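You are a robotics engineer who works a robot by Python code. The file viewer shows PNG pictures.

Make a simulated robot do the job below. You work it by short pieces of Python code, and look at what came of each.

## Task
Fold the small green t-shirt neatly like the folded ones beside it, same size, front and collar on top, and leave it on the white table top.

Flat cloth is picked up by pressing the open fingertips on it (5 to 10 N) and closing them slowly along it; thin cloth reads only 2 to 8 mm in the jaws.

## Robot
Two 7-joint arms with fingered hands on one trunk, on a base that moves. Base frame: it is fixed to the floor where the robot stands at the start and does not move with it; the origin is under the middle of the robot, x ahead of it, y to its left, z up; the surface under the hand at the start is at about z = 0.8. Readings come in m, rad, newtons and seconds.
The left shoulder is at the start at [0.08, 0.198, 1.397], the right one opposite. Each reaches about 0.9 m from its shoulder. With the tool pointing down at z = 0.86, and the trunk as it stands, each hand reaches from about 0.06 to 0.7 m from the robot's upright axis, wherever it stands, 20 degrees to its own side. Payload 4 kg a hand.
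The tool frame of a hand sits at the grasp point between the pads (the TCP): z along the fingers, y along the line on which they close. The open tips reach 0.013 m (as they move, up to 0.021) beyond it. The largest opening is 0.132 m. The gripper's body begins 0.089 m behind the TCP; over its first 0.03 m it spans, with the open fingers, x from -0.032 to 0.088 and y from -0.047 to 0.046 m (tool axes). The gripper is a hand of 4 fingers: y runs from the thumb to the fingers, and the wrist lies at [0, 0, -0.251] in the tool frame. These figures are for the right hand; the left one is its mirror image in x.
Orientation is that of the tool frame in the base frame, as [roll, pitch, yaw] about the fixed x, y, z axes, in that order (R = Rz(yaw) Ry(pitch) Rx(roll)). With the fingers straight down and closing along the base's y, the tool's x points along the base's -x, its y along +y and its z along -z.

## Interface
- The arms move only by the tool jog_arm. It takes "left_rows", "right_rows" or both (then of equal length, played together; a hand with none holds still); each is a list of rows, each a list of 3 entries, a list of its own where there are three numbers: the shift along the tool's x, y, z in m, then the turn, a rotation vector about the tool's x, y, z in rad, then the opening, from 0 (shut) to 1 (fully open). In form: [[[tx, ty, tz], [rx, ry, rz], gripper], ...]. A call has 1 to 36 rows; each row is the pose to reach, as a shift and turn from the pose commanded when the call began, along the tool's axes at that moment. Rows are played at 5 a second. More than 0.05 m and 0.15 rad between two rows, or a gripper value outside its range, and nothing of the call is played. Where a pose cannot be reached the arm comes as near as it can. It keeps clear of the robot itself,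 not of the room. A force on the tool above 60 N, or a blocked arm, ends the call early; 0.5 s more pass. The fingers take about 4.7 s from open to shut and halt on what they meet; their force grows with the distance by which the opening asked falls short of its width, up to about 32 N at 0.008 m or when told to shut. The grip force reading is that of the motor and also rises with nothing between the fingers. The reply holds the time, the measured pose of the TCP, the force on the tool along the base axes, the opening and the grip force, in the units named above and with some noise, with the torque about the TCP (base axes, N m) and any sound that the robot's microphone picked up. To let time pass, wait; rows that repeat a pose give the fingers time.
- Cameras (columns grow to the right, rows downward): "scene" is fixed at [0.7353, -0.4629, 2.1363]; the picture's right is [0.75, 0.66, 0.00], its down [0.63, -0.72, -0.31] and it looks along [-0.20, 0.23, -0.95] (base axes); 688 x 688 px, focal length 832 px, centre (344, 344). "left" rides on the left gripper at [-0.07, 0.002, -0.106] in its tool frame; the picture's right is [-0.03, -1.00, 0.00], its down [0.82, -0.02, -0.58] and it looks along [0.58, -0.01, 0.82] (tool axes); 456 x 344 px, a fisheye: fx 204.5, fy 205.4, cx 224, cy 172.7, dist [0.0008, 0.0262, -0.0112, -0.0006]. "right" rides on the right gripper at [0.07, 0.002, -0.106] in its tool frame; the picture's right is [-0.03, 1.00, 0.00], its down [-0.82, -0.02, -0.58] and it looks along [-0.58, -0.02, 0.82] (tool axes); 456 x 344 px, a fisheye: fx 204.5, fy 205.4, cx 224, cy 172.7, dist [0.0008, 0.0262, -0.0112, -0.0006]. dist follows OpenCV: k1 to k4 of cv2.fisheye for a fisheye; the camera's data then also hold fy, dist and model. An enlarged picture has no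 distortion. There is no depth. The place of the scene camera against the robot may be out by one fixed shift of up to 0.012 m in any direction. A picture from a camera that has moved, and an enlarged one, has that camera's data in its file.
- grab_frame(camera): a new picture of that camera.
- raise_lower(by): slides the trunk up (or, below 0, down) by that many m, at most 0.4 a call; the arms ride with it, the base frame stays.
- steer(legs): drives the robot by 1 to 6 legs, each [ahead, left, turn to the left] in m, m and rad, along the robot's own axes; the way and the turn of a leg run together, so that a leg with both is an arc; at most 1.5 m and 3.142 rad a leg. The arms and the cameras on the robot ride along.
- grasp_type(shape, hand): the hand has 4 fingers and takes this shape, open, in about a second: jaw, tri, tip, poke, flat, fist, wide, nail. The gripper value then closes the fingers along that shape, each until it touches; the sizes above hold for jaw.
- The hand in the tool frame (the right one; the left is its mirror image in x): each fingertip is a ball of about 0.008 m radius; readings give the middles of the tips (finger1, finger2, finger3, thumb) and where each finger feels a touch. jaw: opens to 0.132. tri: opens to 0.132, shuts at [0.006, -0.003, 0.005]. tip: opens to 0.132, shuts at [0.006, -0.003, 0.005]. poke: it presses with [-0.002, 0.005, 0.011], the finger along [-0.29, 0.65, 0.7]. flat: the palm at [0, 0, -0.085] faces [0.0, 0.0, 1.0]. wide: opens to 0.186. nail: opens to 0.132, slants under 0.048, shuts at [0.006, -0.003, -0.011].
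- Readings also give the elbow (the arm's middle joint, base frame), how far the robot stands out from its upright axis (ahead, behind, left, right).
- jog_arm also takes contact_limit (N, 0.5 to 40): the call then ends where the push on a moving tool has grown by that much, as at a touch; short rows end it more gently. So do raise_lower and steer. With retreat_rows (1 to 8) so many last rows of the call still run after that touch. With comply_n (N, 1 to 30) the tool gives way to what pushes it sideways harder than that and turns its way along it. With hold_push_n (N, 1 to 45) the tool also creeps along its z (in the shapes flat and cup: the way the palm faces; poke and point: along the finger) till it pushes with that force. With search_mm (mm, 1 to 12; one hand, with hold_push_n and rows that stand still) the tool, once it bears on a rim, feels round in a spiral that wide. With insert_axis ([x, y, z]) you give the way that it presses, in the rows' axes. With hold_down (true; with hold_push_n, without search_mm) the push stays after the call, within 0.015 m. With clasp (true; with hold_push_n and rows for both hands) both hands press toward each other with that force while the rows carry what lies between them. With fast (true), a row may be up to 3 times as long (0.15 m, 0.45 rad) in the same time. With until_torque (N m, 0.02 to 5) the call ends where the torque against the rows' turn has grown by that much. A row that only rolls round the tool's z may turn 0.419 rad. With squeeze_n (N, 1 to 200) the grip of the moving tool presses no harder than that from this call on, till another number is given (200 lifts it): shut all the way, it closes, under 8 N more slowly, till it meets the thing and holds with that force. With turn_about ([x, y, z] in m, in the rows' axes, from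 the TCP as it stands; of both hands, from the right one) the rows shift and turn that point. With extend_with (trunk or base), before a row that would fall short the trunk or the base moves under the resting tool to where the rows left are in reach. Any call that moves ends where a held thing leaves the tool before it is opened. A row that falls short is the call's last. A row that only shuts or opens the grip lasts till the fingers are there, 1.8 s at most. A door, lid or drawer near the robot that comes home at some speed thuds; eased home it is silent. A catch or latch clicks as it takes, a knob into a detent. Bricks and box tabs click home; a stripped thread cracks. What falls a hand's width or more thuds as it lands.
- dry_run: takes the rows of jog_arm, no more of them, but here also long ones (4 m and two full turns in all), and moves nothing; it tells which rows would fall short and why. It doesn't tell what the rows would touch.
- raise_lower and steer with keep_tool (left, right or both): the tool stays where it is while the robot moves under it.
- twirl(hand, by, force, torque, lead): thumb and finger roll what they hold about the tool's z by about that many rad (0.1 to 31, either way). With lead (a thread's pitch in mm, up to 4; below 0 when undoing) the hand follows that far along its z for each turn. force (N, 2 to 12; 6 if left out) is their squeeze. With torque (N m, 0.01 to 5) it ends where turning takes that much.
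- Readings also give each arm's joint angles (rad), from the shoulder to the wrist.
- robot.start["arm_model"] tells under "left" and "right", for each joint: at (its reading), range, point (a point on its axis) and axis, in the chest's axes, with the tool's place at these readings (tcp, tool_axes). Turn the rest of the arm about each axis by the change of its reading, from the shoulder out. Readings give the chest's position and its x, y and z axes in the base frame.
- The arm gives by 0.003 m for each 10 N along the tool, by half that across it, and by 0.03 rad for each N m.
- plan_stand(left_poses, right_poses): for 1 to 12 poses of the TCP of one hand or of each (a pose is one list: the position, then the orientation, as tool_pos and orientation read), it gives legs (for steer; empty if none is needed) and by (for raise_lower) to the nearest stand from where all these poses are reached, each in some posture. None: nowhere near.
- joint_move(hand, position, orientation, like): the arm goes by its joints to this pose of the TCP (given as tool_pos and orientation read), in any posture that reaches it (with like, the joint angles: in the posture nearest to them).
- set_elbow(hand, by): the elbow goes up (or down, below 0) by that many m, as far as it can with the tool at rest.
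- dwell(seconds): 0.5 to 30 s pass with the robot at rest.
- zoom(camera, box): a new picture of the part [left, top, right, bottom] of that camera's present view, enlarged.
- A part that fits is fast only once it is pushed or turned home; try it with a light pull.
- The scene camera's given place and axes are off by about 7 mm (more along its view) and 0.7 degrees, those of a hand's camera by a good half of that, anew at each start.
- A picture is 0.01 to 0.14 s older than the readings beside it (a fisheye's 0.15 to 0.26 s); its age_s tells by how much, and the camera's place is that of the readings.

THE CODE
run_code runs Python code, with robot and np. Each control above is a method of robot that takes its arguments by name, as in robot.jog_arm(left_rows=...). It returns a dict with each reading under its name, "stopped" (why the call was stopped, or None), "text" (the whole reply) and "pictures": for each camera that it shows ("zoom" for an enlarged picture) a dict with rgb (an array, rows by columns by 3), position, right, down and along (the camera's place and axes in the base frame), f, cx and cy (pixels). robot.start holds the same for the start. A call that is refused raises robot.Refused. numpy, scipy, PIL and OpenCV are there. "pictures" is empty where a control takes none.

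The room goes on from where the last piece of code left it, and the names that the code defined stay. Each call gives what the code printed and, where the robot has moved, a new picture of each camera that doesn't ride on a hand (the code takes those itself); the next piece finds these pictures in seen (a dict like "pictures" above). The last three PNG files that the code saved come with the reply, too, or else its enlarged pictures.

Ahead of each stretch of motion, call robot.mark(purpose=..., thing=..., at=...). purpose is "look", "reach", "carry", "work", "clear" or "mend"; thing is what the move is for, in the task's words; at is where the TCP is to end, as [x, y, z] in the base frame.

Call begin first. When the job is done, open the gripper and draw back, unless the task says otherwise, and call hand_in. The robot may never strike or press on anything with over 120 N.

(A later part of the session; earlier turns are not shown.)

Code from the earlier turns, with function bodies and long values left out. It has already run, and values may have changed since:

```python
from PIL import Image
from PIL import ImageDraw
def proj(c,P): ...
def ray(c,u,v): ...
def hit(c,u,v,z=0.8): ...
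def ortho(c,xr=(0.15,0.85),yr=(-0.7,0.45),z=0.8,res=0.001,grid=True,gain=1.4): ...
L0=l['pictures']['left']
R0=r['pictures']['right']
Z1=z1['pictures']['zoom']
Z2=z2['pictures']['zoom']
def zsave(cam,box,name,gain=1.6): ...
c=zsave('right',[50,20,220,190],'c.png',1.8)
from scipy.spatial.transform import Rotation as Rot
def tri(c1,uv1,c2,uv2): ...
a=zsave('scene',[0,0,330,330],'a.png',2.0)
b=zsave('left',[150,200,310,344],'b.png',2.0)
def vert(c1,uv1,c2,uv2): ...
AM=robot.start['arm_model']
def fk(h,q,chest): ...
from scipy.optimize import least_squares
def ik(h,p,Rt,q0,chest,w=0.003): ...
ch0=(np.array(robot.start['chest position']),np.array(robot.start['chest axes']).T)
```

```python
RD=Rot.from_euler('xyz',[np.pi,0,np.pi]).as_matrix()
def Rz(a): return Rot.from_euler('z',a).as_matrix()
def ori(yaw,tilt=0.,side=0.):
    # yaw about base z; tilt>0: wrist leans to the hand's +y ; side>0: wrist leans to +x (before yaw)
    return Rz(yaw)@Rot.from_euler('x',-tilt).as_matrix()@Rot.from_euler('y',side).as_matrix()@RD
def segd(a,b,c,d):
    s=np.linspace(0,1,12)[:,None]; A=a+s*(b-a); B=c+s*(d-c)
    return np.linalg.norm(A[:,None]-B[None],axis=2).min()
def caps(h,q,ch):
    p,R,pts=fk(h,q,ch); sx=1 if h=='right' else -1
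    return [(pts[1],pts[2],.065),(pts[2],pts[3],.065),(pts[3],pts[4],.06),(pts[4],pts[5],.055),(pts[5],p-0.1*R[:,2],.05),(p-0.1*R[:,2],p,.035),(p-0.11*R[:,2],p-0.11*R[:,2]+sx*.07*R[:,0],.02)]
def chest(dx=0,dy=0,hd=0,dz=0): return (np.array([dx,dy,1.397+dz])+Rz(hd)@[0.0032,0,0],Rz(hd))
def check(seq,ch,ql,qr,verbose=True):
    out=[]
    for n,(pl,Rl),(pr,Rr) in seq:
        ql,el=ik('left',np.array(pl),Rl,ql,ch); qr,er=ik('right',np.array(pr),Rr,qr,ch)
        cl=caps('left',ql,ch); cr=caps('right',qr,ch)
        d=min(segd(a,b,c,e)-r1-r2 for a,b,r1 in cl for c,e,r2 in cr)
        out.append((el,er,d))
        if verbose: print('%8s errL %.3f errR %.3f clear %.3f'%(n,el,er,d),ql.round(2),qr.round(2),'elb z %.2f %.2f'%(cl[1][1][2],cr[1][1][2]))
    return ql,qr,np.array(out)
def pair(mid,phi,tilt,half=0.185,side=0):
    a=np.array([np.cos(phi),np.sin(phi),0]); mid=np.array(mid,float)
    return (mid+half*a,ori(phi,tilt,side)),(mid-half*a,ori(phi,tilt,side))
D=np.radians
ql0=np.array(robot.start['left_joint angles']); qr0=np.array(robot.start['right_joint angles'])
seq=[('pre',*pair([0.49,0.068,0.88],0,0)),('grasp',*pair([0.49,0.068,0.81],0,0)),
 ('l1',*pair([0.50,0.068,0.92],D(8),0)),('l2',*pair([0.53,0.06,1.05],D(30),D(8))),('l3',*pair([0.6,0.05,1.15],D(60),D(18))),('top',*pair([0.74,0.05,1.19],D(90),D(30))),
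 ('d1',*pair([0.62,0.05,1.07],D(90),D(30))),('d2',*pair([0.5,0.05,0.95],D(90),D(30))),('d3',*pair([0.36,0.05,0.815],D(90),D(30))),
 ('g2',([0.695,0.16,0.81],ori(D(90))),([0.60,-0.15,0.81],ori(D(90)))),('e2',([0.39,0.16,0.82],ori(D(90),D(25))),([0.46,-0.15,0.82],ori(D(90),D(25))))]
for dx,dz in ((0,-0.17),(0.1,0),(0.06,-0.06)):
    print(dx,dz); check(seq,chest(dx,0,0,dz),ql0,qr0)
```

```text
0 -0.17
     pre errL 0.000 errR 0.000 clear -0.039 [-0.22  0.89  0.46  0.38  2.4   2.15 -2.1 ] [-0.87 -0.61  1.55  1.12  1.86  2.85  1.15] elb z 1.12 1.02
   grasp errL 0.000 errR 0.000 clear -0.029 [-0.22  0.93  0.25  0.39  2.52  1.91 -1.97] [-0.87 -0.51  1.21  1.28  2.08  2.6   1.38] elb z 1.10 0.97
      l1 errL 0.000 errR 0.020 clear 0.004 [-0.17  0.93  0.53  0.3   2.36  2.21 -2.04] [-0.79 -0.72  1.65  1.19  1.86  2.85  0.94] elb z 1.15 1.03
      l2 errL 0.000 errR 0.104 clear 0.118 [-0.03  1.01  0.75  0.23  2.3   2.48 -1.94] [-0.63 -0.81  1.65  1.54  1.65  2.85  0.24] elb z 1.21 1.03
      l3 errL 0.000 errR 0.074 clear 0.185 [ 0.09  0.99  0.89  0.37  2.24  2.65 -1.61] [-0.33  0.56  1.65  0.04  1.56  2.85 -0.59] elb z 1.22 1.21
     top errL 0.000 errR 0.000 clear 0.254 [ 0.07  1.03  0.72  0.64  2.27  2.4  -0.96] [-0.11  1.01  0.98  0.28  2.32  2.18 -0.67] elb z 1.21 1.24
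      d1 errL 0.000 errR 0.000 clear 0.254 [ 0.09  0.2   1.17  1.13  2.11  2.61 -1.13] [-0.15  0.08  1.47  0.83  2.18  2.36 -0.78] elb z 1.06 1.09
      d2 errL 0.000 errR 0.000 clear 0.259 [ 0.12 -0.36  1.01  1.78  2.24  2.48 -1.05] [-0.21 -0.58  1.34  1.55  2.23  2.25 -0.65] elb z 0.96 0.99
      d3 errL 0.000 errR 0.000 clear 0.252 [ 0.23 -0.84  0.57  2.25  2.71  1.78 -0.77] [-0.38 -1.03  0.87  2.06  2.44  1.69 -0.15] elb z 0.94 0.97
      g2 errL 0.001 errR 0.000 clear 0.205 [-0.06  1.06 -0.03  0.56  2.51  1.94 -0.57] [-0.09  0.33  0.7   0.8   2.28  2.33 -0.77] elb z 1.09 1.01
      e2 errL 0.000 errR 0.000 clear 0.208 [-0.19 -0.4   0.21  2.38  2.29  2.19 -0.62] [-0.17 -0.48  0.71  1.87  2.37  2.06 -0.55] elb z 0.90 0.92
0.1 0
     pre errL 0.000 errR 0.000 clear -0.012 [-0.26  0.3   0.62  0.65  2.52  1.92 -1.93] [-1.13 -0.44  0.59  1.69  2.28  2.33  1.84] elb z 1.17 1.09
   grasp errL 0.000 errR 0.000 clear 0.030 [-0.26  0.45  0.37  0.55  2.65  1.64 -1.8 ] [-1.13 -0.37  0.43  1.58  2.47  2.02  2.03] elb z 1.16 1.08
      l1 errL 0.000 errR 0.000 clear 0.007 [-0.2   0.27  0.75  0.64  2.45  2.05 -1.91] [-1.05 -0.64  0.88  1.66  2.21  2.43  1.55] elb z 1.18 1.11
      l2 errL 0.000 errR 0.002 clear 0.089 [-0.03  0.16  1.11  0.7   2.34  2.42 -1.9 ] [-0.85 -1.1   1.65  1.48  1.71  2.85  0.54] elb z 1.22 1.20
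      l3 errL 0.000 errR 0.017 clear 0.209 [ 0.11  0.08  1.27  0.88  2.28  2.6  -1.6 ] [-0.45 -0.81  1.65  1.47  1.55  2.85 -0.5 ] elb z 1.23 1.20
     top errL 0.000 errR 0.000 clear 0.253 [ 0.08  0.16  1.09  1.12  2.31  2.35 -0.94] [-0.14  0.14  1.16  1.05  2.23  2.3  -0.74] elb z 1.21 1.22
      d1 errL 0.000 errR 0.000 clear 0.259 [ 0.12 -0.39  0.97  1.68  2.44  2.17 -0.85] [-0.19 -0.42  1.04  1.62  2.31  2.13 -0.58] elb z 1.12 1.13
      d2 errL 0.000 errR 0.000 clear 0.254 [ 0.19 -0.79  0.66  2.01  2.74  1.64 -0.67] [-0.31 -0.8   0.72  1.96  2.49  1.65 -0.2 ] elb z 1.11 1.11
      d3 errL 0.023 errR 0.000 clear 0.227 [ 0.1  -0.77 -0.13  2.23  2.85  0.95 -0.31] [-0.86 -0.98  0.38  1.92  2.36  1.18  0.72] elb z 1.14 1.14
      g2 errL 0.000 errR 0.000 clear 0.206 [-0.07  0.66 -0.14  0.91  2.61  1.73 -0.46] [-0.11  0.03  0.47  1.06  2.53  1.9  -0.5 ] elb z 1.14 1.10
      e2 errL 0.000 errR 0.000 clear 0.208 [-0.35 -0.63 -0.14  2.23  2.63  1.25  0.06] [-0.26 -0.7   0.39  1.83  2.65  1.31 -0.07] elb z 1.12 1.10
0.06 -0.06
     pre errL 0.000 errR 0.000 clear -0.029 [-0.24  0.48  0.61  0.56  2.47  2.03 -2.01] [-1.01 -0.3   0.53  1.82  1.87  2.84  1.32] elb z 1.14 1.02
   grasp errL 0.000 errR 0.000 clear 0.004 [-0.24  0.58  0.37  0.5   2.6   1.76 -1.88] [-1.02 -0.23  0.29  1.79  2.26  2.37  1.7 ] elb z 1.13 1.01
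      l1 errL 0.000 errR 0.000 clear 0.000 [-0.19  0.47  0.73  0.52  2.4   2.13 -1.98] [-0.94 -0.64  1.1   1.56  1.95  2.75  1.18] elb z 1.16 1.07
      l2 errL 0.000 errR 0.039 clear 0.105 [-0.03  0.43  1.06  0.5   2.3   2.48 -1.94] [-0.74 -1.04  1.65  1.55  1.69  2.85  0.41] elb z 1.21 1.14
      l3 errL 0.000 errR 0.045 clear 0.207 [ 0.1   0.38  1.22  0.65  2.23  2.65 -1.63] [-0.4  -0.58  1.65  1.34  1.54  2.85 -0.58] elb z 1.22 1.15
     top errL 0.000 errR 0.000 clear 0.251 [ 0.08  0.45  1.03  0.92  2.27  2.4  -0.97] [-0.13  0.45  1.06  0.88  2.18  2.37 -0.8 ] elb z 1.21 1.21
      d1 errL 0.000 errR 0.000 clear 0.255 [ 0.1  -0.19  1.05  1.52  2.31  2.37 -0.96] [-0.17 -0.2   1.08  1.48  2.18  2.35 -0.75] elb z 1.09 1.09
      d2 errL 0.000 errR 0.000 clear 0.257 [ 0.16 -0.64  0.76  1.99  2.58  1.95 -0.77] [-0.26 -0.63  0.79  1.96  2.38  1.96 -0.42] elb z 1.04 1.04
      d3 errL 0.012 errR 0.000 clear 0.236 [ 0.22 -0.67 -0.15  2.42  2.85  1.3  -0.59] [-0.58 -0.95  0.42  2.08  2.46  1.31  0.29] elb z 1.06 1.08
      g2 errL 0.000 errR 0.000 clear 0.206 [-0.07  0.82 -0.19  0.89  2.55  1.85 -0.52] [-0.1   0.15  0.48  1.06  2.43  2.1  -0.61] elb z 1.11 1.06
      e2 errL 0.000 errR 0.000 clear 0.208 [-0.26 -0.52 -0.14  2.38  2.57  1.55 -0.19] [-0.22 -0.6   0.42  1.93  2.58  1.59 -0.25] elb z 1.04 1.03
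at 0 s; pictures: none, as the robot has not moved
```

```python
def mkseq(cx,cy,tl=25):
    return [('pre',*pair([0.49,0.068,0.87],0,0)),('grasp',*pair([0.49,0.068,0.81],0,0)),
 ('l1',*pair([0.50,0.068,0.92],D(8),0)),('l2',*pair([0.54,0.068,1.04],D(30),D(8))),('l3',*pair([0.63,cy,1.14],D(62),D(18))),('top',*pair([cx+0.29,cy,1.19],D(90),D(tl))),
 ('d1',*pair([cx+0.16,cy,1.07],D(90),D(tl))),('d2',*pair([cx+0.04,cy,0.95],D(90),D(tl))),('d3',*pair([cx-0.09,cy,0.815],D(90),D(tl))),
 ('g2',([cx+0.245,cy+0.11,0.81],ori(D(90))),([cx+0.15,cy-0.19,0.81],ori(D(90)))),('e2',([cx-0.06,cy+0.11,0.82],ori(D(90),D(20))),([cx+0.01,cy-0.19,0.82],ori(D(90),D(20))))]
for dx,dy,dz,cx,cy in ((0.09,0.06,0,0.465,0.06),(0.1,0.05,0,0.475,0.06),(0.09,0.06,0,0.465,0.12),(0.1,0.08,0,0.475,0.1)):
    print(dx,dy,dz,cx,cy); check(mkseq(cx,cy),chest(dx,dy,0,dz),ql0,qr0)
```

```text
0.09 0.06 0 0.465 0.06
     pre errL 0.000 errR 0.000 clear 0.030 [-0.36  0.5   0.45  0.53  2.58  1.8  -1.77] [-0.99 -0.61  0.6   1.79  2.34  2.24  1.76] elb z 1.18 1.09
   grasp errL 0.000 errR 0.000 clear 0.072 [-0.36  0.7   0.16  0.41  2.7   1.51 -1.65] [-0.99 -0.53  0.46  1.69  2.49  1.98  1.91] elb z 1.19 1.08
      l1 errL 0.000 errR 0.000 clear 0.043 [-0.31  0.42  0.63  0.57  2.49  1.98 -1.77] [-0.89 -0.8   0.89  1.78  2.25  2.38  1.42] elb z 1.19 1.12
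      l2 errL 0.000 errR 0.000 clear 0.116 [-0.13  0.29  0.96  0.68  2.4   2.32 -1.74] [-0.64 -1.14  1.56  1.6   1.79  2.75  0.42] elb z 1.22 1.19
      l3 errL 0.000 errR 0.000 clear 0.231 [ 0.    0.23  1.1   0.87  2.33  2.47 -1.38] [-0.23 -0.65  1.65  1.29  1.68  2.8  -0.65] elb z 1.23 1.20
     top errL 0.000 errR 0.000 clear 0.253 [-0.03  0.35  1.01  0.96  2.22  2.39 -0.88] [-0.02  0.31  1.09  0.87  2.27  2.34 -0.85] elb z 1.24 1.25
      d1 errL 0.000 errR 0.000 clear 0.259 [-0.04 -0.27  0.98  1.56  2.28  2.31 -0.82] [-0.03 -0.33  1.07  1.49  2.32  2.25 -0.78] elb z 1.13 1.14
      d2 errL 0.000 errR 0.000 clear 0.260 [-0.06 -0.68  0.69  1.94  2.54  1.83 -0.52] [-0.05 -0.74  0.78  1.88  2.56  1.79 -0.51] elb z 1.10 1.11
      d3 errL 0.000 errR 0.000 clear 0.260 [-0.13 -0.93  0.37  1.94  2.77  1.12 -0.14] [-0.12 -0.98  0.45  1.89  2.78  1.09 -0.15] elb z 1.14 1.14
      g2 errL 0.001 errR 0.000 clear 0.202 [-0.16  0.83 -0.07  0.5   2.71  1.5  -0.27] [-0.02  0.12  0.44  0.97  2.55  1.86 -0.58] elb z 1.19 1.11
      e2 errL 0.000 errR 0.000 clear 0.192 [-0.54 -0.54  0.06  2.07  2.51  1.53  0.11] [-0.03 -0.6   0.44  1.75  2.71  1.47 -0.39] elb z 1.09 1.09
0.1 0.05 0 0.475 0.06
     pre errL 0.000 errR 0.000 clear 0.022 [-0.35  0.41  0.52  0.59  2.56  1.84 -1.8 ] [-1.05 -0.59  0.6   1.79  2.34  2.24  1.81] elb z 1.17 1.09
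   grasp errL 0.000 errR 0.000 clear 0.058 [-0.35  0.57  0.27  0.48  2.68  1.58 -1.69] [-1.05 -0.52  0.46  1.68  2.49  1.98  1.96] elb z 1.17 1.08
      l1 errL 0.000 errR 0.000 clear 0.039 [-0.3   0.34  0.69  0.61  2.47  2.02 -1.8 ] [-0.95 -0.8   0.88  1.78  2.24  2.38  1.48] elb z 1.18 1.12
      l2 errL 0.000 errR 0.000 clear 0.112 [-0.11  0.22  1.02  0.69  2.38  2.35 -1.77] [-0.7  -1.14  1.55  1.61  1.76  2.79  0.45] elb z 1.21 1.19
      l3 errL 0.000 errR 0.000 clear 0.228 [ 0.02  0.18  1.15  0.88  2.32  2.5  -1.42] [-0.26 -0.68  1.65  1.33  1.62  2.85 -0.67] elb z 1.23 1.20
     top errL 0.000 errR 0.000 clear 0.253 [-0.01  0.34  1.01  0.95  2.24  2.39 -0.9 ] [-0.05  0.33  1.06  0.9   2.24  2.35 -0.84] elb z 1.24 1.24
      d1 errL 0.000 errR 0.000 clear 0.259 [-0.01 -0.28  0.99  1.55  2.3   2.3  -0.83] [-0.06 -0.31  1.04  1.51  2.29  2.27 -0.77] elb z 1.13 1.14
      d2 errL 0.000 errR 0.000 clear 0.260 [-0.01 -0.69  0.7   1.93  2.56  1.83 -0.56] [-0.1  -0.72  0.75  1.9   2.54  1.81 -0.48] elb z 1.10 1.10
      d3 errL 0.000 errR 0.000 clear 0.260 [-0.03 -0.94  0.38  1.94  2.83  1.11 -0.26] [-0.22 -0.96  0.42  1.91  2.73  1.12 -0.04] elb z 1.14 1.14
      g2 errL 0.001 errR 0.000 clear 0.201 [-0.14  0.81 -0.05  0.52  2.7   1.52 -0.3 ] [-0.04  0.13  0.42  0.99  2.55  1.87 -0.56] elb z 1.18 1.11
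      e2 errL 0.000 errR 0.000 clear 0.195 [-0.48 -0.56  0.07  2.07  2.53  1.51  0.07] [-0.08 -0.59  0.41  1.76  2.69  1.48 -0.35] elb z 1.09 1.09
0.09 0.06 0 0.465 0.12
     pre errL 0.000 errR 0.000 clear 0.030 [-0.36  0.5   0.45  0.53  2.58  1.8  -1.77] [-0.99 -0.61  0.6   1.79  2.34  2.24  1.76] elb z 1.18 1.09
   grasp errL 0.000 errR 0.000 clear 0.072 [-0.36  0.7   0.16  0.41  2.7   1.51 -1.65] [-0.99 -0.53  0.46  1.69  2.49  1.98  1.91] elb z 1.19 1.08
      l1 errL 0.000 errR 0.000 clear 0.043 [-0.31  0.42  0.63  0.57  2.49  1.98 -1.77] [-0.89 -0.8   0.89  1.78  2.25  2.38  1.42] elb z 1.19 1.12
      l2 errL 0.000 errR 0.000 clear 0.116 [-0.13  0.29  0.96  0.68  2.4   2.32 -1.74] [-0.64 -1.14  1.56  1.6   1.79  2.75  0.42] elb z 1.22 1.19
      l3 errL 0.000 errR 0.000 clear 0.210 [ 0.13  0.24  1.11  0.83  2.37  2.48 -1.49] [-0.4  -0.57  1.65  1.19  1.58  2.85 -0.55] elb z 1.23 1.21
     top errL 0.000 errR 0.000 clear 0.252 [ 0.1   0.35  1.01  0.94  2.29  2.38 -0.97] [-0.15  0.34  1.08  0.85  2.22  2.32 -0.74] elb z 1.24 1.25
      d1 errL 0.000 errR 0.000 clear 0.256 [ 0.13 -0.28  1.    1.53  2.36  2.3  -0.95] [-0.2  -0.31  1.07  1.46  2.25  2.25 -0.64] elb z 1.13 1.14
      d2 errL 0.000 errR 0.000 clear 0.254 [ 0.2  -0.69  0.72  1.91  2.65  1.83 -0.77] [-0.3  -0.71  0.79  1.84  2.44  1.83 -0.29] elb z 1.10 1.11
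      d3 errL 0.016 errR 0.000 clear 0.228 [ 0.26 -0.61 -0.17  2.25  2.85  1.26 -0.62] [-0.63 -0.91  0.46  1.86  2.51  1.26  0.38] elb z 1.11 1.13
      g2 errL 0.000 errR 0.000 clear 0.195 [-0.05  0.84 -0.21  0.7   2.67  1.58 -0.41] [-0.15  0.15  0.42  0.96  2.55  1.85 -0.44] elb z 1.17 1.11
      e2 errL 0.000 errR 0.000 clear 0.198 [-0.19 -0.51 -0.13  2.21  2.66  1.45 -0.22] [-0.3  -0.56  0.42  1.74  2.6   1.5  -0.12] elb z 1.09 1.08
0.1 0.08 0 0.475 0.1
     pre errL 0.000 errR 0.000 clear 0.041 [-0.4   0.49  0.46  0.54  2.58  1.8  -1.73] [-0.98 -0.68  0.6   1.85  2.36  2.21  1.76] elb z 1.18 1.10
   grasp errL 0.000 errR 0.000 clear 0.078 [-0.4   0.68  0.17  0.43  2.7   1.52 -1.61] [-0.98 -0.6   0.46  1.74  2.5   1.96  1.91] elb z 1.18 1.09
      l1 errL 0.000 errR 0.000 clear 0.056 [-0.35  0.4   0.64  0.58  2.48  1.99 -1.74] [-0.86 -0.88  0.87  1.86  2.27  2.35  1.42] elb z 1.19 1.12
      l2 errL 0.000 errR 0.001 clear 0.129 [-0.17  0.25  0.99  0.7   2.39  2.34 -1.71] [-0.59 -1.14  1.45  1.75  1.7   2.85  0.28] elb z 1.21 1.18
      l3 errL 0.000 errR 0.001 clear 0.224 [ 0.05  0.18  1.15  0.87  2.33  2.5  -1.44] [-0.3  -0.67  1.65  1.32  1.61  2.85 -0.65] elb z 1.23 1.20
     top errL 0.000 errR 0.000 clear 0.253 [ 0.01  0.34  1.02  0.94  2.25  2.39 -0.91] [-0.07  0.33  1.07  0.89  2.24  2.35 -0.82] elb z 1.24 1.24
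      d1 errL 0.000 errR 0.000 clear 0.259 [ 0.02 -0.28  0.99  1.55  2.31  2.3  -0.86] [-0.09 -0.31  1.05  1.5   2.28  2.27 -0.75] elb z 1.13 1.14
      d2 errL 0.000 errR 0.000 clear 0.260 [ 0.03 -0.69  0.7   1.93  2.58  1.82 -0.6 ] [-0.14 -0.72  0.76  1.89  2.52  1.81 -0.44] elb z 1.10 1.10
      d3 errL 0.001 errR 0.000 clear 0.258 [ 0.06 -0.81  0.15  2.07  2.85  1.15 -0.38] [-0.31 -0.95  0.43  1.9   2.68  1.14  0.07] elb z 1.13 1.14
      g2 errL 0.001 errR 0.000 clear 0.200 [-0.13  0.82 -0.11  0.58  2.69  1.54 -0.33] [-0.06  0.13  0.42  0.98  2.55  1.87 -0.53] elb z 1.18 1.11
      e2 errL 0.000 errR 0.000 clear 0.196 [-0.43 -0.54 -0.    2.12  2.56  1.5   0.02] [-0.12 -0.58  0.41  1.76  2.67  1.48 -0.3 ] elb z 1.09 1.09
at 0 s; pictures: none, as the robot has not moved
```

```python
robot.mark(purpose='reach',thing='small green t-shirt',at=[0.675,0.072,0.81])
st=robot.steer(legs=[[0.10,0.06,0.0]],keep_tool='left')
print(st['text'])
L1=robot.grab_frame(camera='left')['pictures']['left']; R1=robot.grab_frame(camera='right')['pictures']['right']
ortho(L1,xr=(0.15,0.85),yr=(-0.3,0.45)).save('o2.png'); ortho(R1,xr=(0.15,0.85),yr=(-0.3,0.45)).save('o3.png')
```

```text
time_s: 2.8
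left_tool_pos: [0.6335, 0.051, 1.0893]
left_orientation: [-3.142, 0.0, 3.14]
left_contact_force: [3.7, 1.6, 0.0]
left_ft_torque: [-0.36, 0.64, 0.0]
left_finger_gap: 0.1318
left_gripper_force: 0.0
left_shape: jaw
left_fingertips: [[-0.0179, 0.0744, 0.0049], [0.0183, 0.0737, 0.0051], [0.0182, -0.074, 0.0047], [-0.0176, -0.0743, 0.0049]]
left_joint angles: [-0.429, 0.187, 1.283, 0.522, 2.046, 2.635, -2.238]
left_elbow: [0.364, 0.173, 1.251]
right_tool_pos: [0.4661, -0.2179, 0.9964]
right_orientation: [3.14, -0.002, 3.142]
right_contact_force: [0.8, -0.2, -1.1]
right_ft_torque: [0.19, 0.22, -0.05]
right_finger_gap: 0.1318
right_gripper_force: 0.1
right_shape: jaw
right_fingertips: [[0.018, 0.0742, 0.0051], [-0.0185, 0.0744, 0.0046], [-0.0178, -0.0743, 0.0044], [0.0175, -0.074, 0.005]]
right_joint angles: [0.276, -0.675, 1.187, 1.55, 1.848, 2.861, 0.002]
right_elbow: [0.188, -0.14, 1.137]
trunk travel left (down, up): [-0.806, 0.034]
robot x, y, heading: [0.1006, 0.0585, 0.0]
stands out: [0.63, 0.28, 0.29, 0.36]
chest position: [0.1034, 0.0597, 1.3967]
chest axes: [[1.0, -0.0008, -0.0026], [0.0008, 1.0, 0.0002], [0.0026, -0.0002, 1.0]]
at 3 s; pictures: scene, o2.png, o3.png
```

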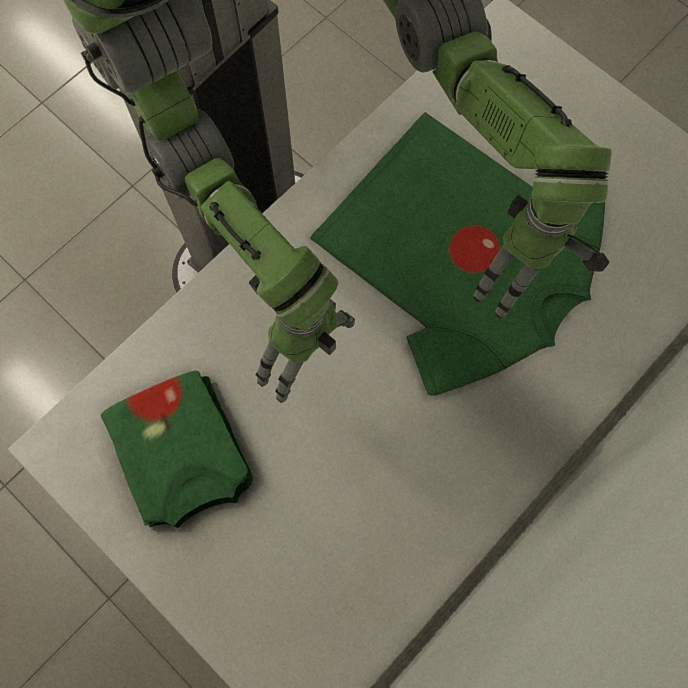

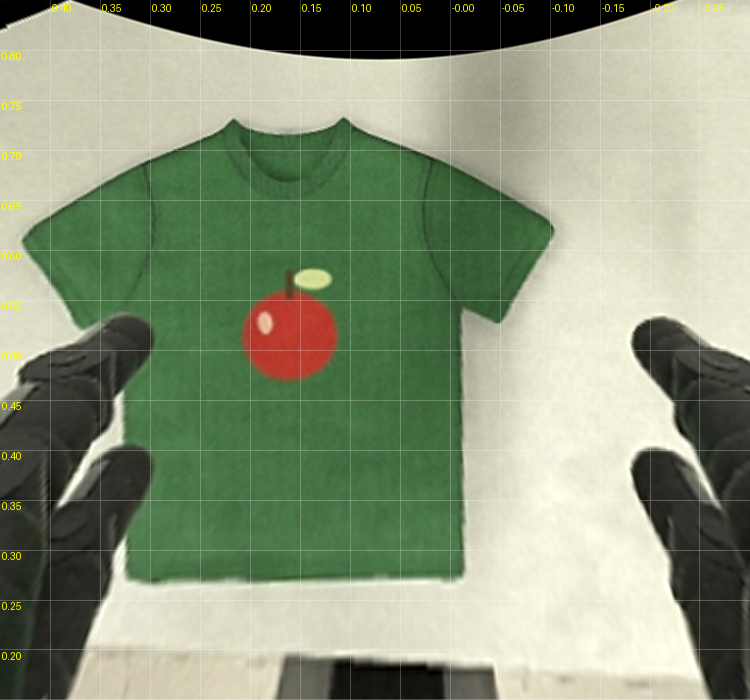

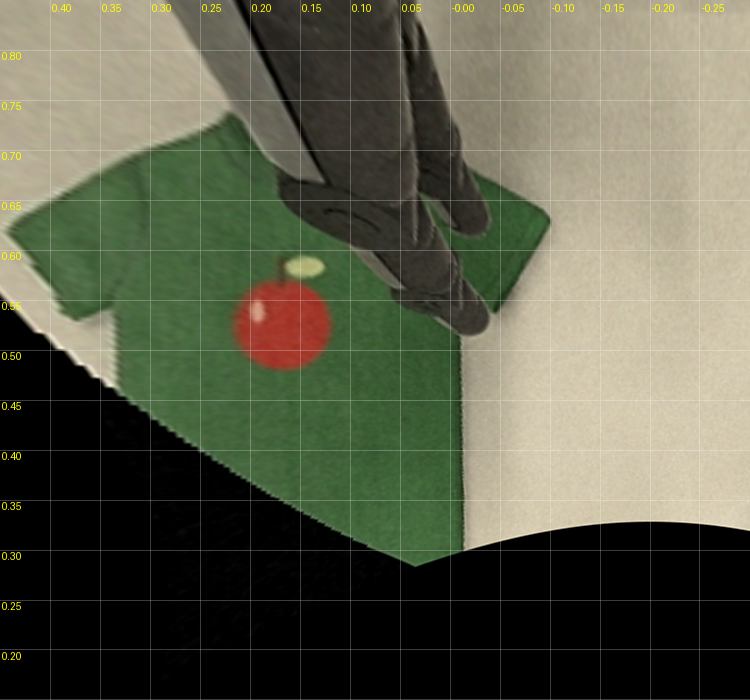

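```python
from scipy.spatial.transform import Slerp
from scipy.interpolate import CubicSpline
H=('left','right')
CMD={h:[np.array(st[h+'_tool_pos']),RD.copy(),1.0] for h in H}
def meas(s,h): return np.array(s[h+'_tool_pos']),Rot.from_euler('xyz',s[h+'_orientation']).as_matrix()
def torows(h,poses):
    p0,R0,_=CMD[h]
    return [[(R0.T@(np.array(p)-p0)).tolist(),Rot.from_matrix(R0.T@R).as_rotvec().tolist(),float(g)] for p,R,g in poses]
def show(s):
    print('t',s['time_s'],'stopped',s['stopped'],'chest',s.get('chest position'))
    for h in H:
        p,R=meas(s,h)
        print(h,p,'dcmd',((p-CMD[h][0])*1000).round(1),'drot',Rot.from_matrix(R@CMD[h][1].T).as_rotvec().round(3),'F',s[h+'_contact_force'],'gap',s[h+'_finger_gap'],'gf',s[h+'_gripper_force'],'\n   tips',s[h+'_fingertips'],'\n   q',s[h+'_joint angles'])
    known=set(robot.start.keys())
    for k,v in s.items():
        if k not in known: print('  *',k,':',v)
def go(left=None,right=None,dry=False,**kw):
    global st
    a={}
    if left is not None: a['left_rows']=torows('left',left)
    if right is not None: a['right_rows']=torows('right',right)
    if dry:
        s=robot.dry_run(**a); print(s['text']); return s
    st=robot.jog_arm(**a,**kw)
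    for h,ps in (('left',left),('right',right)):
        if ps is None: continue
        CMD[h]=[np.array(ps[-1][0],float),ps[-1][1],ps[-1][2]]
    show(st)
    for h,ps in (('left',left),('right',right)):
        if ps is not None and (st['stopped'] or 'hold_push_n' in kw or np.linalg.norm(meas(st,h)[0]-CMD[h][0])>0.006): CMD[h][0]=meas(st,h)[0]
    return st
def ease(n,a=0.25):
    t=np.linspace(0,1,401); v=np.clip(np.minimum(t,1-t)/a,0,1); v=0.5-0.5*np.cos(np.pi*v); s=np.cumsum(v); s=(s-s[0])/(s[-1]-s[0])
    return np.interp(np.arange(1,n+1)/n,t,s)
def path(h,via,R1,g1,n,gfrac=1.0,rfrac=1.0):
    p0,R0,g0=CMD[h]; P=np.array([p0]+[np.array(v,float) for v in via])
    d=np.r_[0,np.cumsum(np.linalg.norm(np.diff(P,axis=0),axis=1)+1e-9)]; d/=d[-1]
    cs=CubicSpline(d,P,bc_type='natural'); sl=Slerp([0,1],Rot.from_matrix([R0,R1]))
    return [(cs(s),sl(min(1,s/rfrac)).as_matrix(),g0+(g1-g0)*min(1,(i+1)/n/gfrac)) for i,s in enumerate(ease(n))]
def cams():
    return robot.grab_frame(camera='left')['pictures']['left'],robot.grab_frame(camera='right')['pictures']['right']
def savelr(Lc,Rc,name='lr.png',gain=1.5):
    Image.fromarray(np.clip(np.hstack([Lc['rgb'],Rc['rgb']])*gain,0,255).astype(np.uint8)).resize((1824,688),Image.BICUBIC).save(name)
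pl=path('left',[[0.665,0.066,0.93],[0.677,0.071,0.85]],ori(D(1)),0.45,16,0.85)
pr=path('right',[[0.37,-0.05,0.90],[0.307,0.065,0.85]],ori(D(1)),0.45,16,0.85)
d=go(pl,pr,dry=True)
```

```text
every row is in reach
left fingertips at the last pose, as now bent (base frame): [[0.693, 0.146, 0.846], [0.657, 0.145, 0.846], [0.659, -0.003, 0.846], [0.695, -0.002, 0.846]]
right fingertips at the last pose, as now bent (base frame): [[0.287, 0.139, 0.846], [0.323, 0.14, 0.846], [0.325, -0.008, 0.846], [0.289, -0.009, 0.846]]
at 3 s; pictures: scene
```

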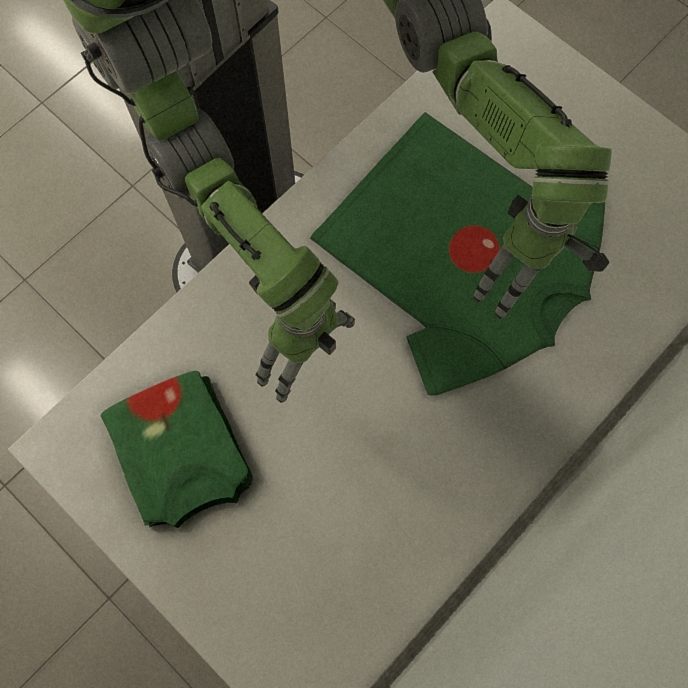

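```python
robot.mark(purpose='reach',thing='small green t-shirt (shoulder and hem on its right fold line)',at=[0.677,0.071,0.81])
go(pl,pr)
L2,R2=cams(); savelr(L2,R2)
ortho(L2,xr=(0.5,0.8),yr=(-0.13,0.3),res=0.0005,z=0.803).save('o2.png'); ortho(R2,xr=(0.2,0.5),yr=(-0.08,0.35),res=0.0005,z=0.803).save('o3.png')
```

```text
t 7.1 stopped None chest [0.1021, 0.0594, 1.3959]
left [0.6752 0.0716 0.8509] dcmd [-1.8  0.6  0.9] drot [-0.002 -0.002  0.   ] F [0.2, -1.0, 1.5] gap 0.0591 gf 0.1 
   tips [[-0.0174, 0.0378, 0.0048], [0.018, 0.0383, 0.0053], [0.0177, -0.0384, 0.0055], [-0.0181, -0.0366, 0.0045]] 
   q [-0.358, 0.454, 0.426, 0.606, 2.587, 1.787, -1.752]
right [0.3056 0.0657 0.8512] dcmd [-1.4  0.7  1.2] drot [ 0.002  0.004 -0.002] F [1.3, -0.2, -0.8] gap 0.0589 gf 0.1 
   tips [[0.0176, 0.0372, 0.0046], [-0.0177, 0.0371, 0.0047], [-0.0182, -0.037, 0.0043], [0.0176, -0.0372, 0.0055]] 
   q [-1.021, -0.48, 0.33, 1.929, 2.353, 2.224, 1.784]
  * left joints allow a turn about the tool's z of : [1.222, -4.712]
  * right joints allow a turn about the tool's z of : [1.222, -4.887]
at 7 s; pictures: scene, lr.png, o2.png, o3.png
```

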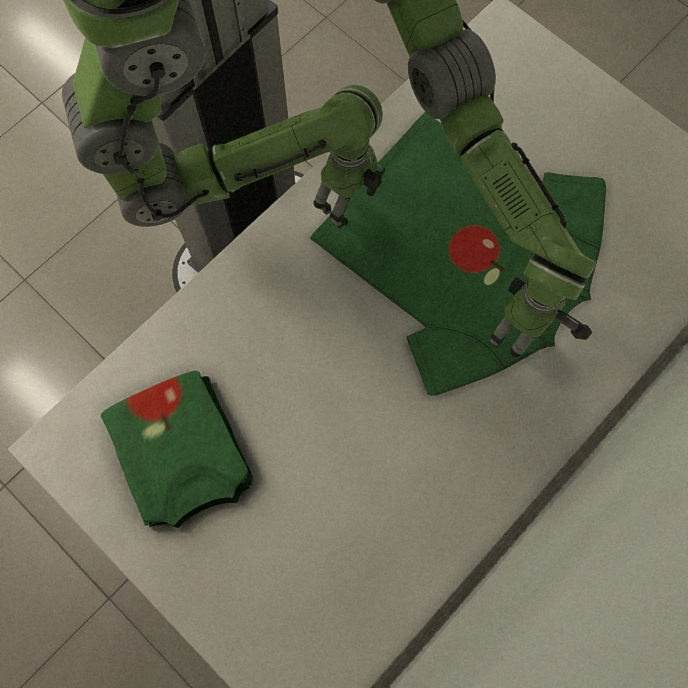

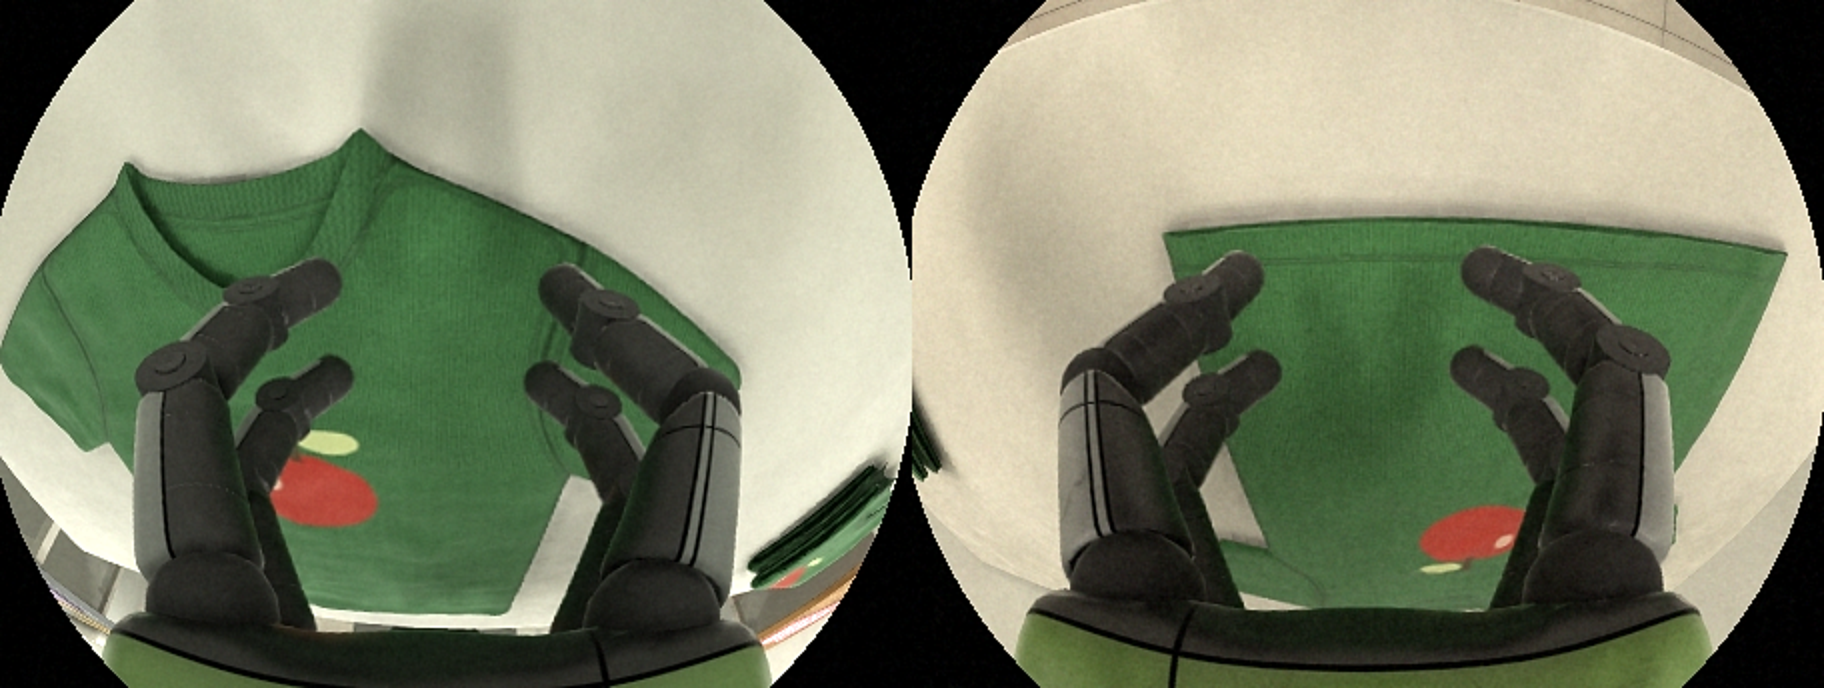

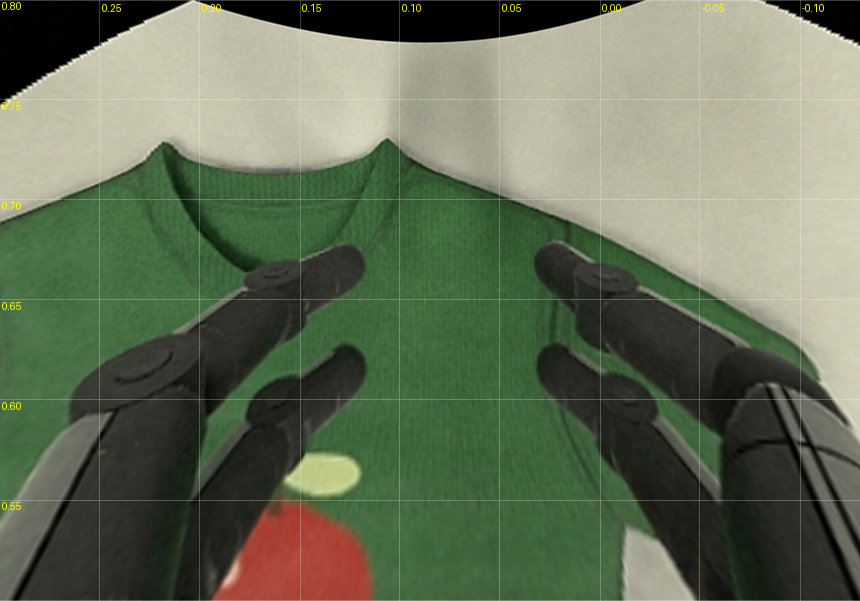

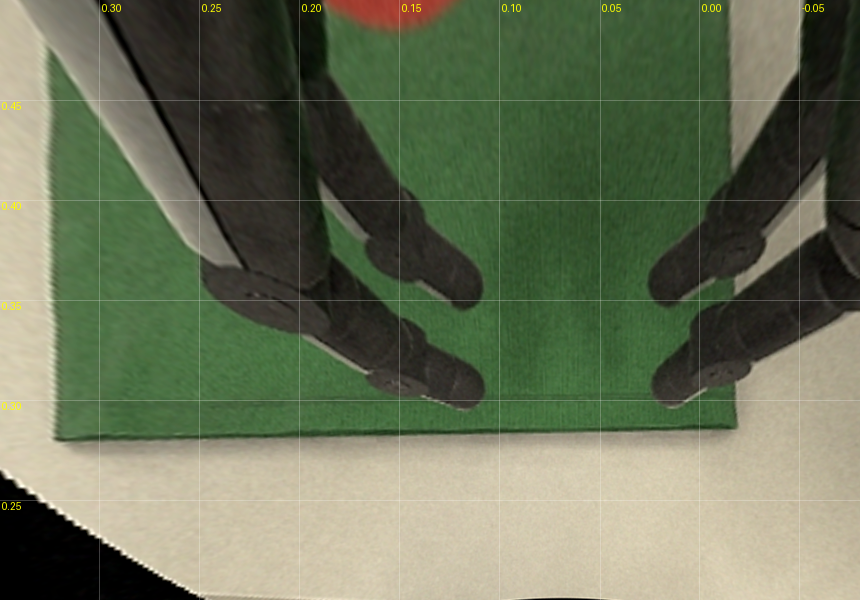

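```python
def tipov(c,h,s,box=(120,100,336,230),k=4):
    p,R=meas(s,h); T=np.array(s[h+'_fingertips'])@R.T+p
    im=Image.fromarray(np.clip(c['rgb']*2.2,0,255).astype(np.uint8)).crop(box).resize(((box[2]-box[0])*k,(box[3]-box[1])*k),Image.BICUBIC); d=ImageDraw.Draw(im)
    for t in T:
        v=t-c['position']; v/=np.linalg.norm(v); e1=np.cross(v,[0,1,0]); e1/=np.linalg.norm(e1); e2=np.cross(v,e1)
        an=np.linspace(0,6.283,40)[:,None]; uv=(proj(c,t+0.008*(np.cos(an)*e1+np.sin(an)*e2))+0.0-np.array(box[:2]))*k
        d.line([tuple(x) for x in uv],fill=(255,0,0))
    return np.array(im)
Image.fromarray(np.vstack([tipov(L2,'left',st),tipov(R2,'right',st)])).save('a.png')
print(tri(L0,(195.5,30.5),L2,(180,64)),tri(L0,(138,36.5),L2,(63.5,81)))
print(tri(R0,((1677-912)/2,60),R2,((1165-912)/2,116.5)))
```

```text
(array([0.7315, 0.1035, 0.8139]), np.float64(0.0017)) (array([0.7297, 0.2107, 0.8098]), np.float64(0.0005))
(array([ 0.2867, -0.0154,  0.8053]), np.float64(0.0022))
at 7 s; pictures: a.png
```

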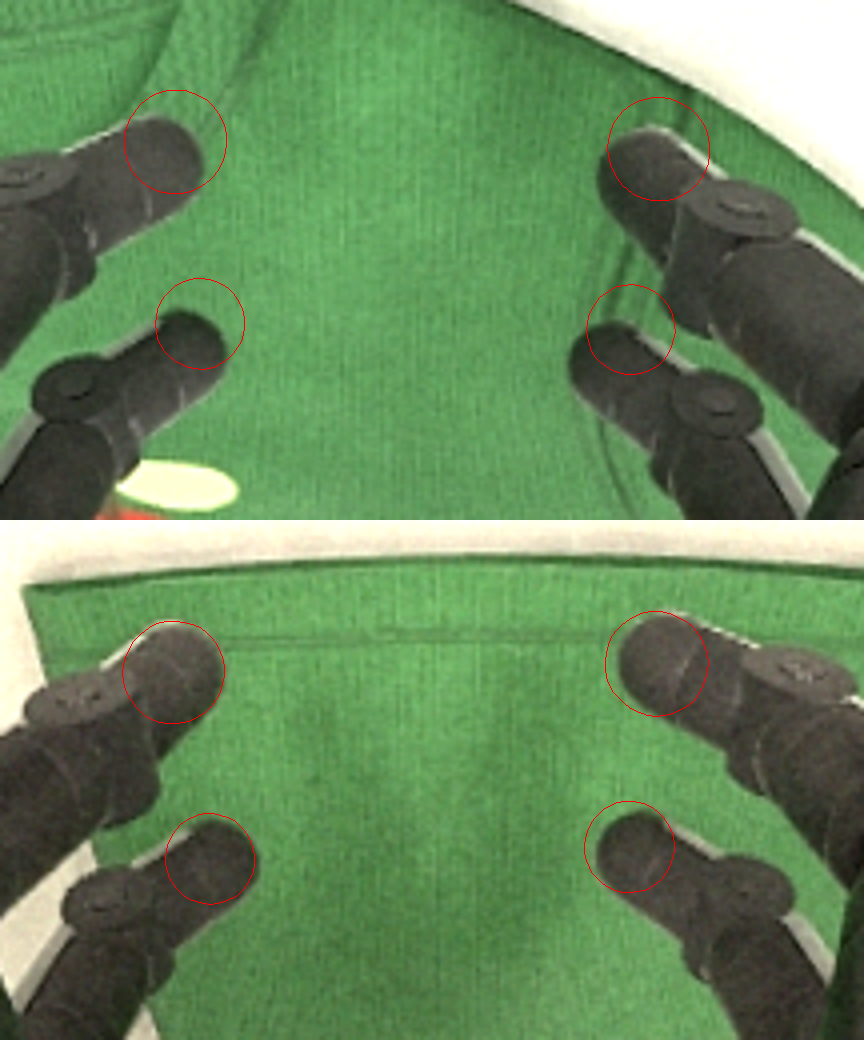

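```python
def fix(c,h):
    c=dict(c)
    c['position']=c['position']+(0.0032*c['right']-0.0043*c['down'] if h=='left' else -0.001*c['right'])
    return c
def cams():
    return fix(robot.grab_frame(camera='left')['pictures']['left'],'left'),fix(robot.grab_frame(camera='right')['pictures']['right'],'right')
go(path('left',[[0.678,0.065,0.824]],ori(D(1)),0.45,3),path('right',[[0.313,0.061,0.824]],ori(D(1)),0.45,3))
def still(h,n,g=None): return [(CMD[h][0].copy(),CMD[h][1],CMD[h][2] if g is None else g)]*n
go(still('left',7),still('right',7),hold_push_n=7)
print(st['text'])
```

```text
t 8.2 stopped None chest [0.1022, 0.0593, 1.3959]
left [0.6766 0.0657 0.825 ] dcmd [-1.4  0.7  1. ] drot [-0.002 -0.     0.   ] F [0.1, 1.6, 2.6] gap 0.0591 gf 0.1 
   tips [[-0.0174, 0.0378, 0.0048], [0.018, 0.0383, 0.0053], [0.0177, -0.0384, 0.0055], [-0.0181, -0.0366, 0.0045]] 
   q [-0.367, 0.545, 0.304, 0.541, 2.642, 1.66, -1.686]
right [0.3121 0.0618 0.8255] dcmd [-0.9  0.8  1.5] drot [ 0.002  0.004 -0.002] F [-0.1, 0.4, 1.5] gap 0.0589 gf 0.0 
   tips [[0.0176, 0.0372, 0.0046], [-0.0177, 0.0371, 0.0047], [-0.0182, -0.037, 0.0043], [0.0173, -0.038, 0.0052]] 
   q [-0.988, -0.454, 0.274, 1.881, 2.424, 2.103, 1.824]
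  * left joints allow a turn about the tool's z of : [1.396, -4.712]
  * right joints allow a turn about the tool's z of : [1.047, -4.887]
t 9.9 stopped None chest [0.102, 0.0592, 1.396]
left [0.6767 0.0655 0.8176] dcmd [-1.3  0.5 -6.4] drot [-0.002 -0.     0.   ] F [-0.9, 2.0, 2.2] gap 0.0591 gf 0.0 
   tips [[-0.0174, 0.0378, 0.0048], [0.018, 0.0383, 0.0053], [0.0177, -0.0384, 0.0055], [-0.0181, -0.0366, 0.0045]] 
   q [-0.367, 0.572, 0.265, 0.522, 2.658, 1.621, -1.67]
right [0.3119 0.0617 0.8159] dcmd [-1.1  0.7 -8.1] drot [ 0.002  0.004 -0.002] F [1.3, 0.1, 4.0] gap 0.0591 gf 0.0 
   tips [[0.0176, 0.0372, 0.0046], [-0.0177, 0.0371, 0.0047], [-0.0182, -0.037, 0.0043], [0.0173, -0.038, 0.0052]] 
   q [-0.99, -0.443, 0.253, 1.862, 2.45, 2.058, 1.85]
  * left_mean force : [-0.06, 2.21, 2.59]
  * right_mean force : [0.34, 0.53, 1.52]
  * left joints allow a turn about the tool's z of : [1.396, -4.712]
  * right joints allow a turn about the tool's z of : [1.047, -4.887]
time_s: 9.9
left_tool_pos: [0.6767, 0.0655, 0.8176]
left_orientation: [-3.14, 0.0, -3.124]
left_contact_force: [-0.9, 2.0, 2.2]
left_mean force: [-0.06, 2.21, 2.59]
left_ft_torque: [-0.48, -0.13, -0.01]
left_finger_gap: 0.0591
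left_gripper_force: 0.0
left_shape: jaw
left_fingertips: [[-0.0174, 0.0378, 0.0048], [0.018, 0.0383, 0.0053], [0.0177, -0.0384, 0.0055], [-0.0181, -0.0366, 0.0045]]
left_joint angles: [-0.367, 0.572, 0.265, 0.522, 2.658, 1.621, -1.67]
left_elbow: [0.404, 0.171, 1.169]
right_tool_pos: [0.3119, 0.0617, 0.8159]
right_orientation: [3.14, -0.004, -3.126]
right_contact_force: [1.3, 0.1, 4.0]
right_mean force: [0.34, 0.53, 1.52]
right_ft_torque: [-0.15, 0.13, -0.06]
right_finger_gap: 0.0591
right_gripper_force: 0.0
right_shape: jaw
right_fingertips: [[0.0176, 0.0372, 0.0046], [-0.0177, 0.0371, 0.0047], [-0.0182, -0.037, 0.0043], [0.0173, -0.038, 0.0052]]
right_joint angles: [-0.99, -0.443, 0.253, 1.862, 2.45, 2.058, 1.85]
right_elbow: [0.142, -0.195, 1.073]
left joints allow a turn about the tool's z of: [1.396, -4.712]
right joints allow a turn about the tool's z of: [1.047, -4.887]
trunk travel left (down, up): [-0.806, 0.034]
robot x, y, heading: [0.1004, 0.0584, -0.001]
stands out: [0.67, 0.28, 0.28, 0.34]
chest position: [0.102, 0.0592, 1.396]
chest axes: [[1.0, -0.0009, -0.0017], [0.0009, 1.0, 0.0005], [0.0017, -0.0005, 1.0]]
at 10 s; pictures: scene
```

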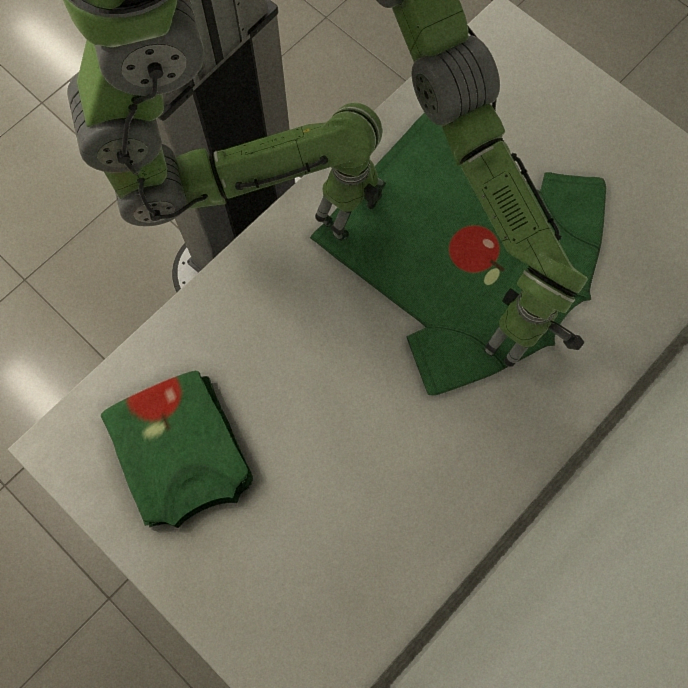

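```python
def show(s):
    print('t',s['time_s'],'stopped',s['stopped'],'chest',s.get('chest position'))
    for h in H:
        p,R=meas(s,h)
        print(h,p,'dcmd',((p-CMD[h][0])*1000).round(1),'drot',Rot.from_matrix(R@CMD[h][1].T).as_rotvec().round(3),'F',s[h+'_contact_force'],'gap',s[h+'_finger_gap'],'gf',s[h+'_gripper_force'],'\n   tips',s[h+'_fingertips'],'\n   q',s[h+'_joint angles'])
    known=set(robot.start.keys())
    for k,v in s.items():
        if k not in known and 'joints allow' not in k: print('  *',k,':',v)
go(still('left',8),still('right',8),hold_push_n=9)
```

```text
t 11.8 stopped None chest [0.1004, 0.0592, 1.3959]
left [0.677  0.065  0.8163] dcmd [ 0.3 -0.5 -1.3] drot [ 0.    -0.003  0.   ] F [-0.6, 1.2, 10.2] gap 0.0587 gf 0.0 
   tips [[-0.0182, 0.038, 0.006], [0.0189, 0.0384, 0.0062], [0.0182, -0.0368, 0.0049], [-0.0181, -0.0366, 0.0045]] 
   q [-0.368, 0.586, 0.251, 0.511, 2.663, 1.604, -1.662]
right [0.3116 0.0622 0.8159] dcmd [-0.3  0.5  0. ] drot [ 0.002  0.    -0.002] F [0.6, -0.3, 6.7] gap 0.0587 gf 0.1 
   tips [[0.0179, 0.0379, 0.0047], [-0.0184, 0.0384, 0.0047], [-0.0179, -0.0378, 0.0048], [0.0173, -0.0373, 0.0059]] 
   q [-0.99, -0.442, 0.251, 1.861, 2.45, 2.056, 1.85]
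  * left_mean force : [-0.78, 1.17, 7.66]
  * right_mean force : [-0.06, -0.2, 8.4]
at 12 s; pictures: scene
```

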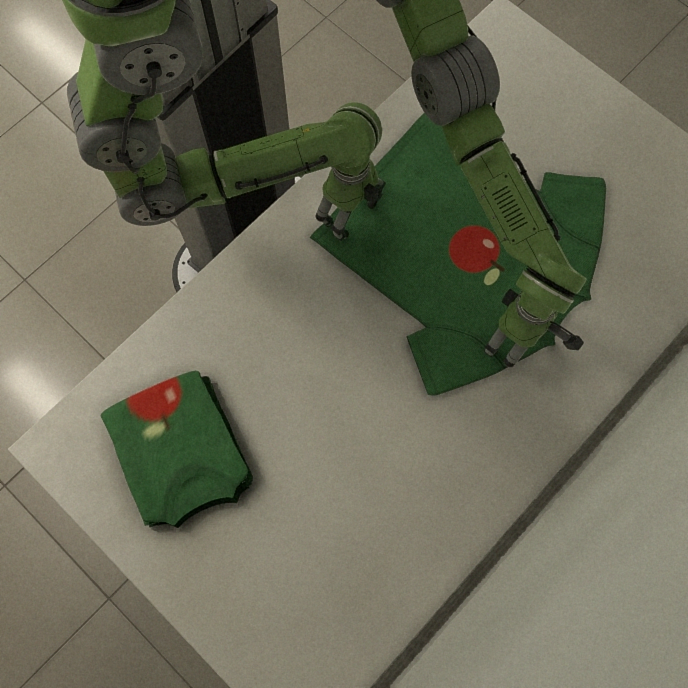

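```python
def closing(h,n=12,extra=2,g1=0.):
    p,R,g=CMD[h]; return [(p.copy(),R,g+(g1-g)*min(1,(i+1)/n)) for i in range(n+extra)]
go(closing('left'),closing('right'),hold_push_n=8)
L3,R3=cams(); savelr(L3,R3)
z=zsave('scene',[290,130,620,460],'a.png')
```

```text
t 19.1 stopped None chest [0.1007, 0.0591, 1.396]
left [0.6771 0.0648 0.8136] dcmd [ 0.1 -0.2 -2.7] drot [-0.004 -0.002  0.   ] F [0.6, -1.1, 7.8] gap 0.0106 gf 32.3 
   tips [[-0.0179, 0.0071, 0.002], [0.0166, 0.0069, 0.0017], [0.0177, -0.0078, 0.0017], [-0.0176, -0.0092, 0.0029]] 
   q [-0.367, 0.597, 0.236, 0.506, 2.672, 1.592, -1.66]
right [0.3117 0.0622 0.8129] dcmd [ 0.1  0.  -3. ] drot [ 0.004  0.004 -0.002] F [0.8, -1.8, 5.4] gap 0.0126 gf 31.9 
   tips [[0.0178, 0.0071, 0.0019], [-0.0176, 0.0073, 0.0019], [-0.0177, -0.0082, 0.002], [0.0173, -0.0079, 0.0017]] 
   q [-0.988, -0.438, 0.246, 1.854, 2.459, 2.044, 1.855]
  * left_mean force : [0.29, 0.57, 7.35]
  * right_mean force : [0.35, 0.38, 7.1]
at 20 s; pictures: scene, lr.png, a.png
```

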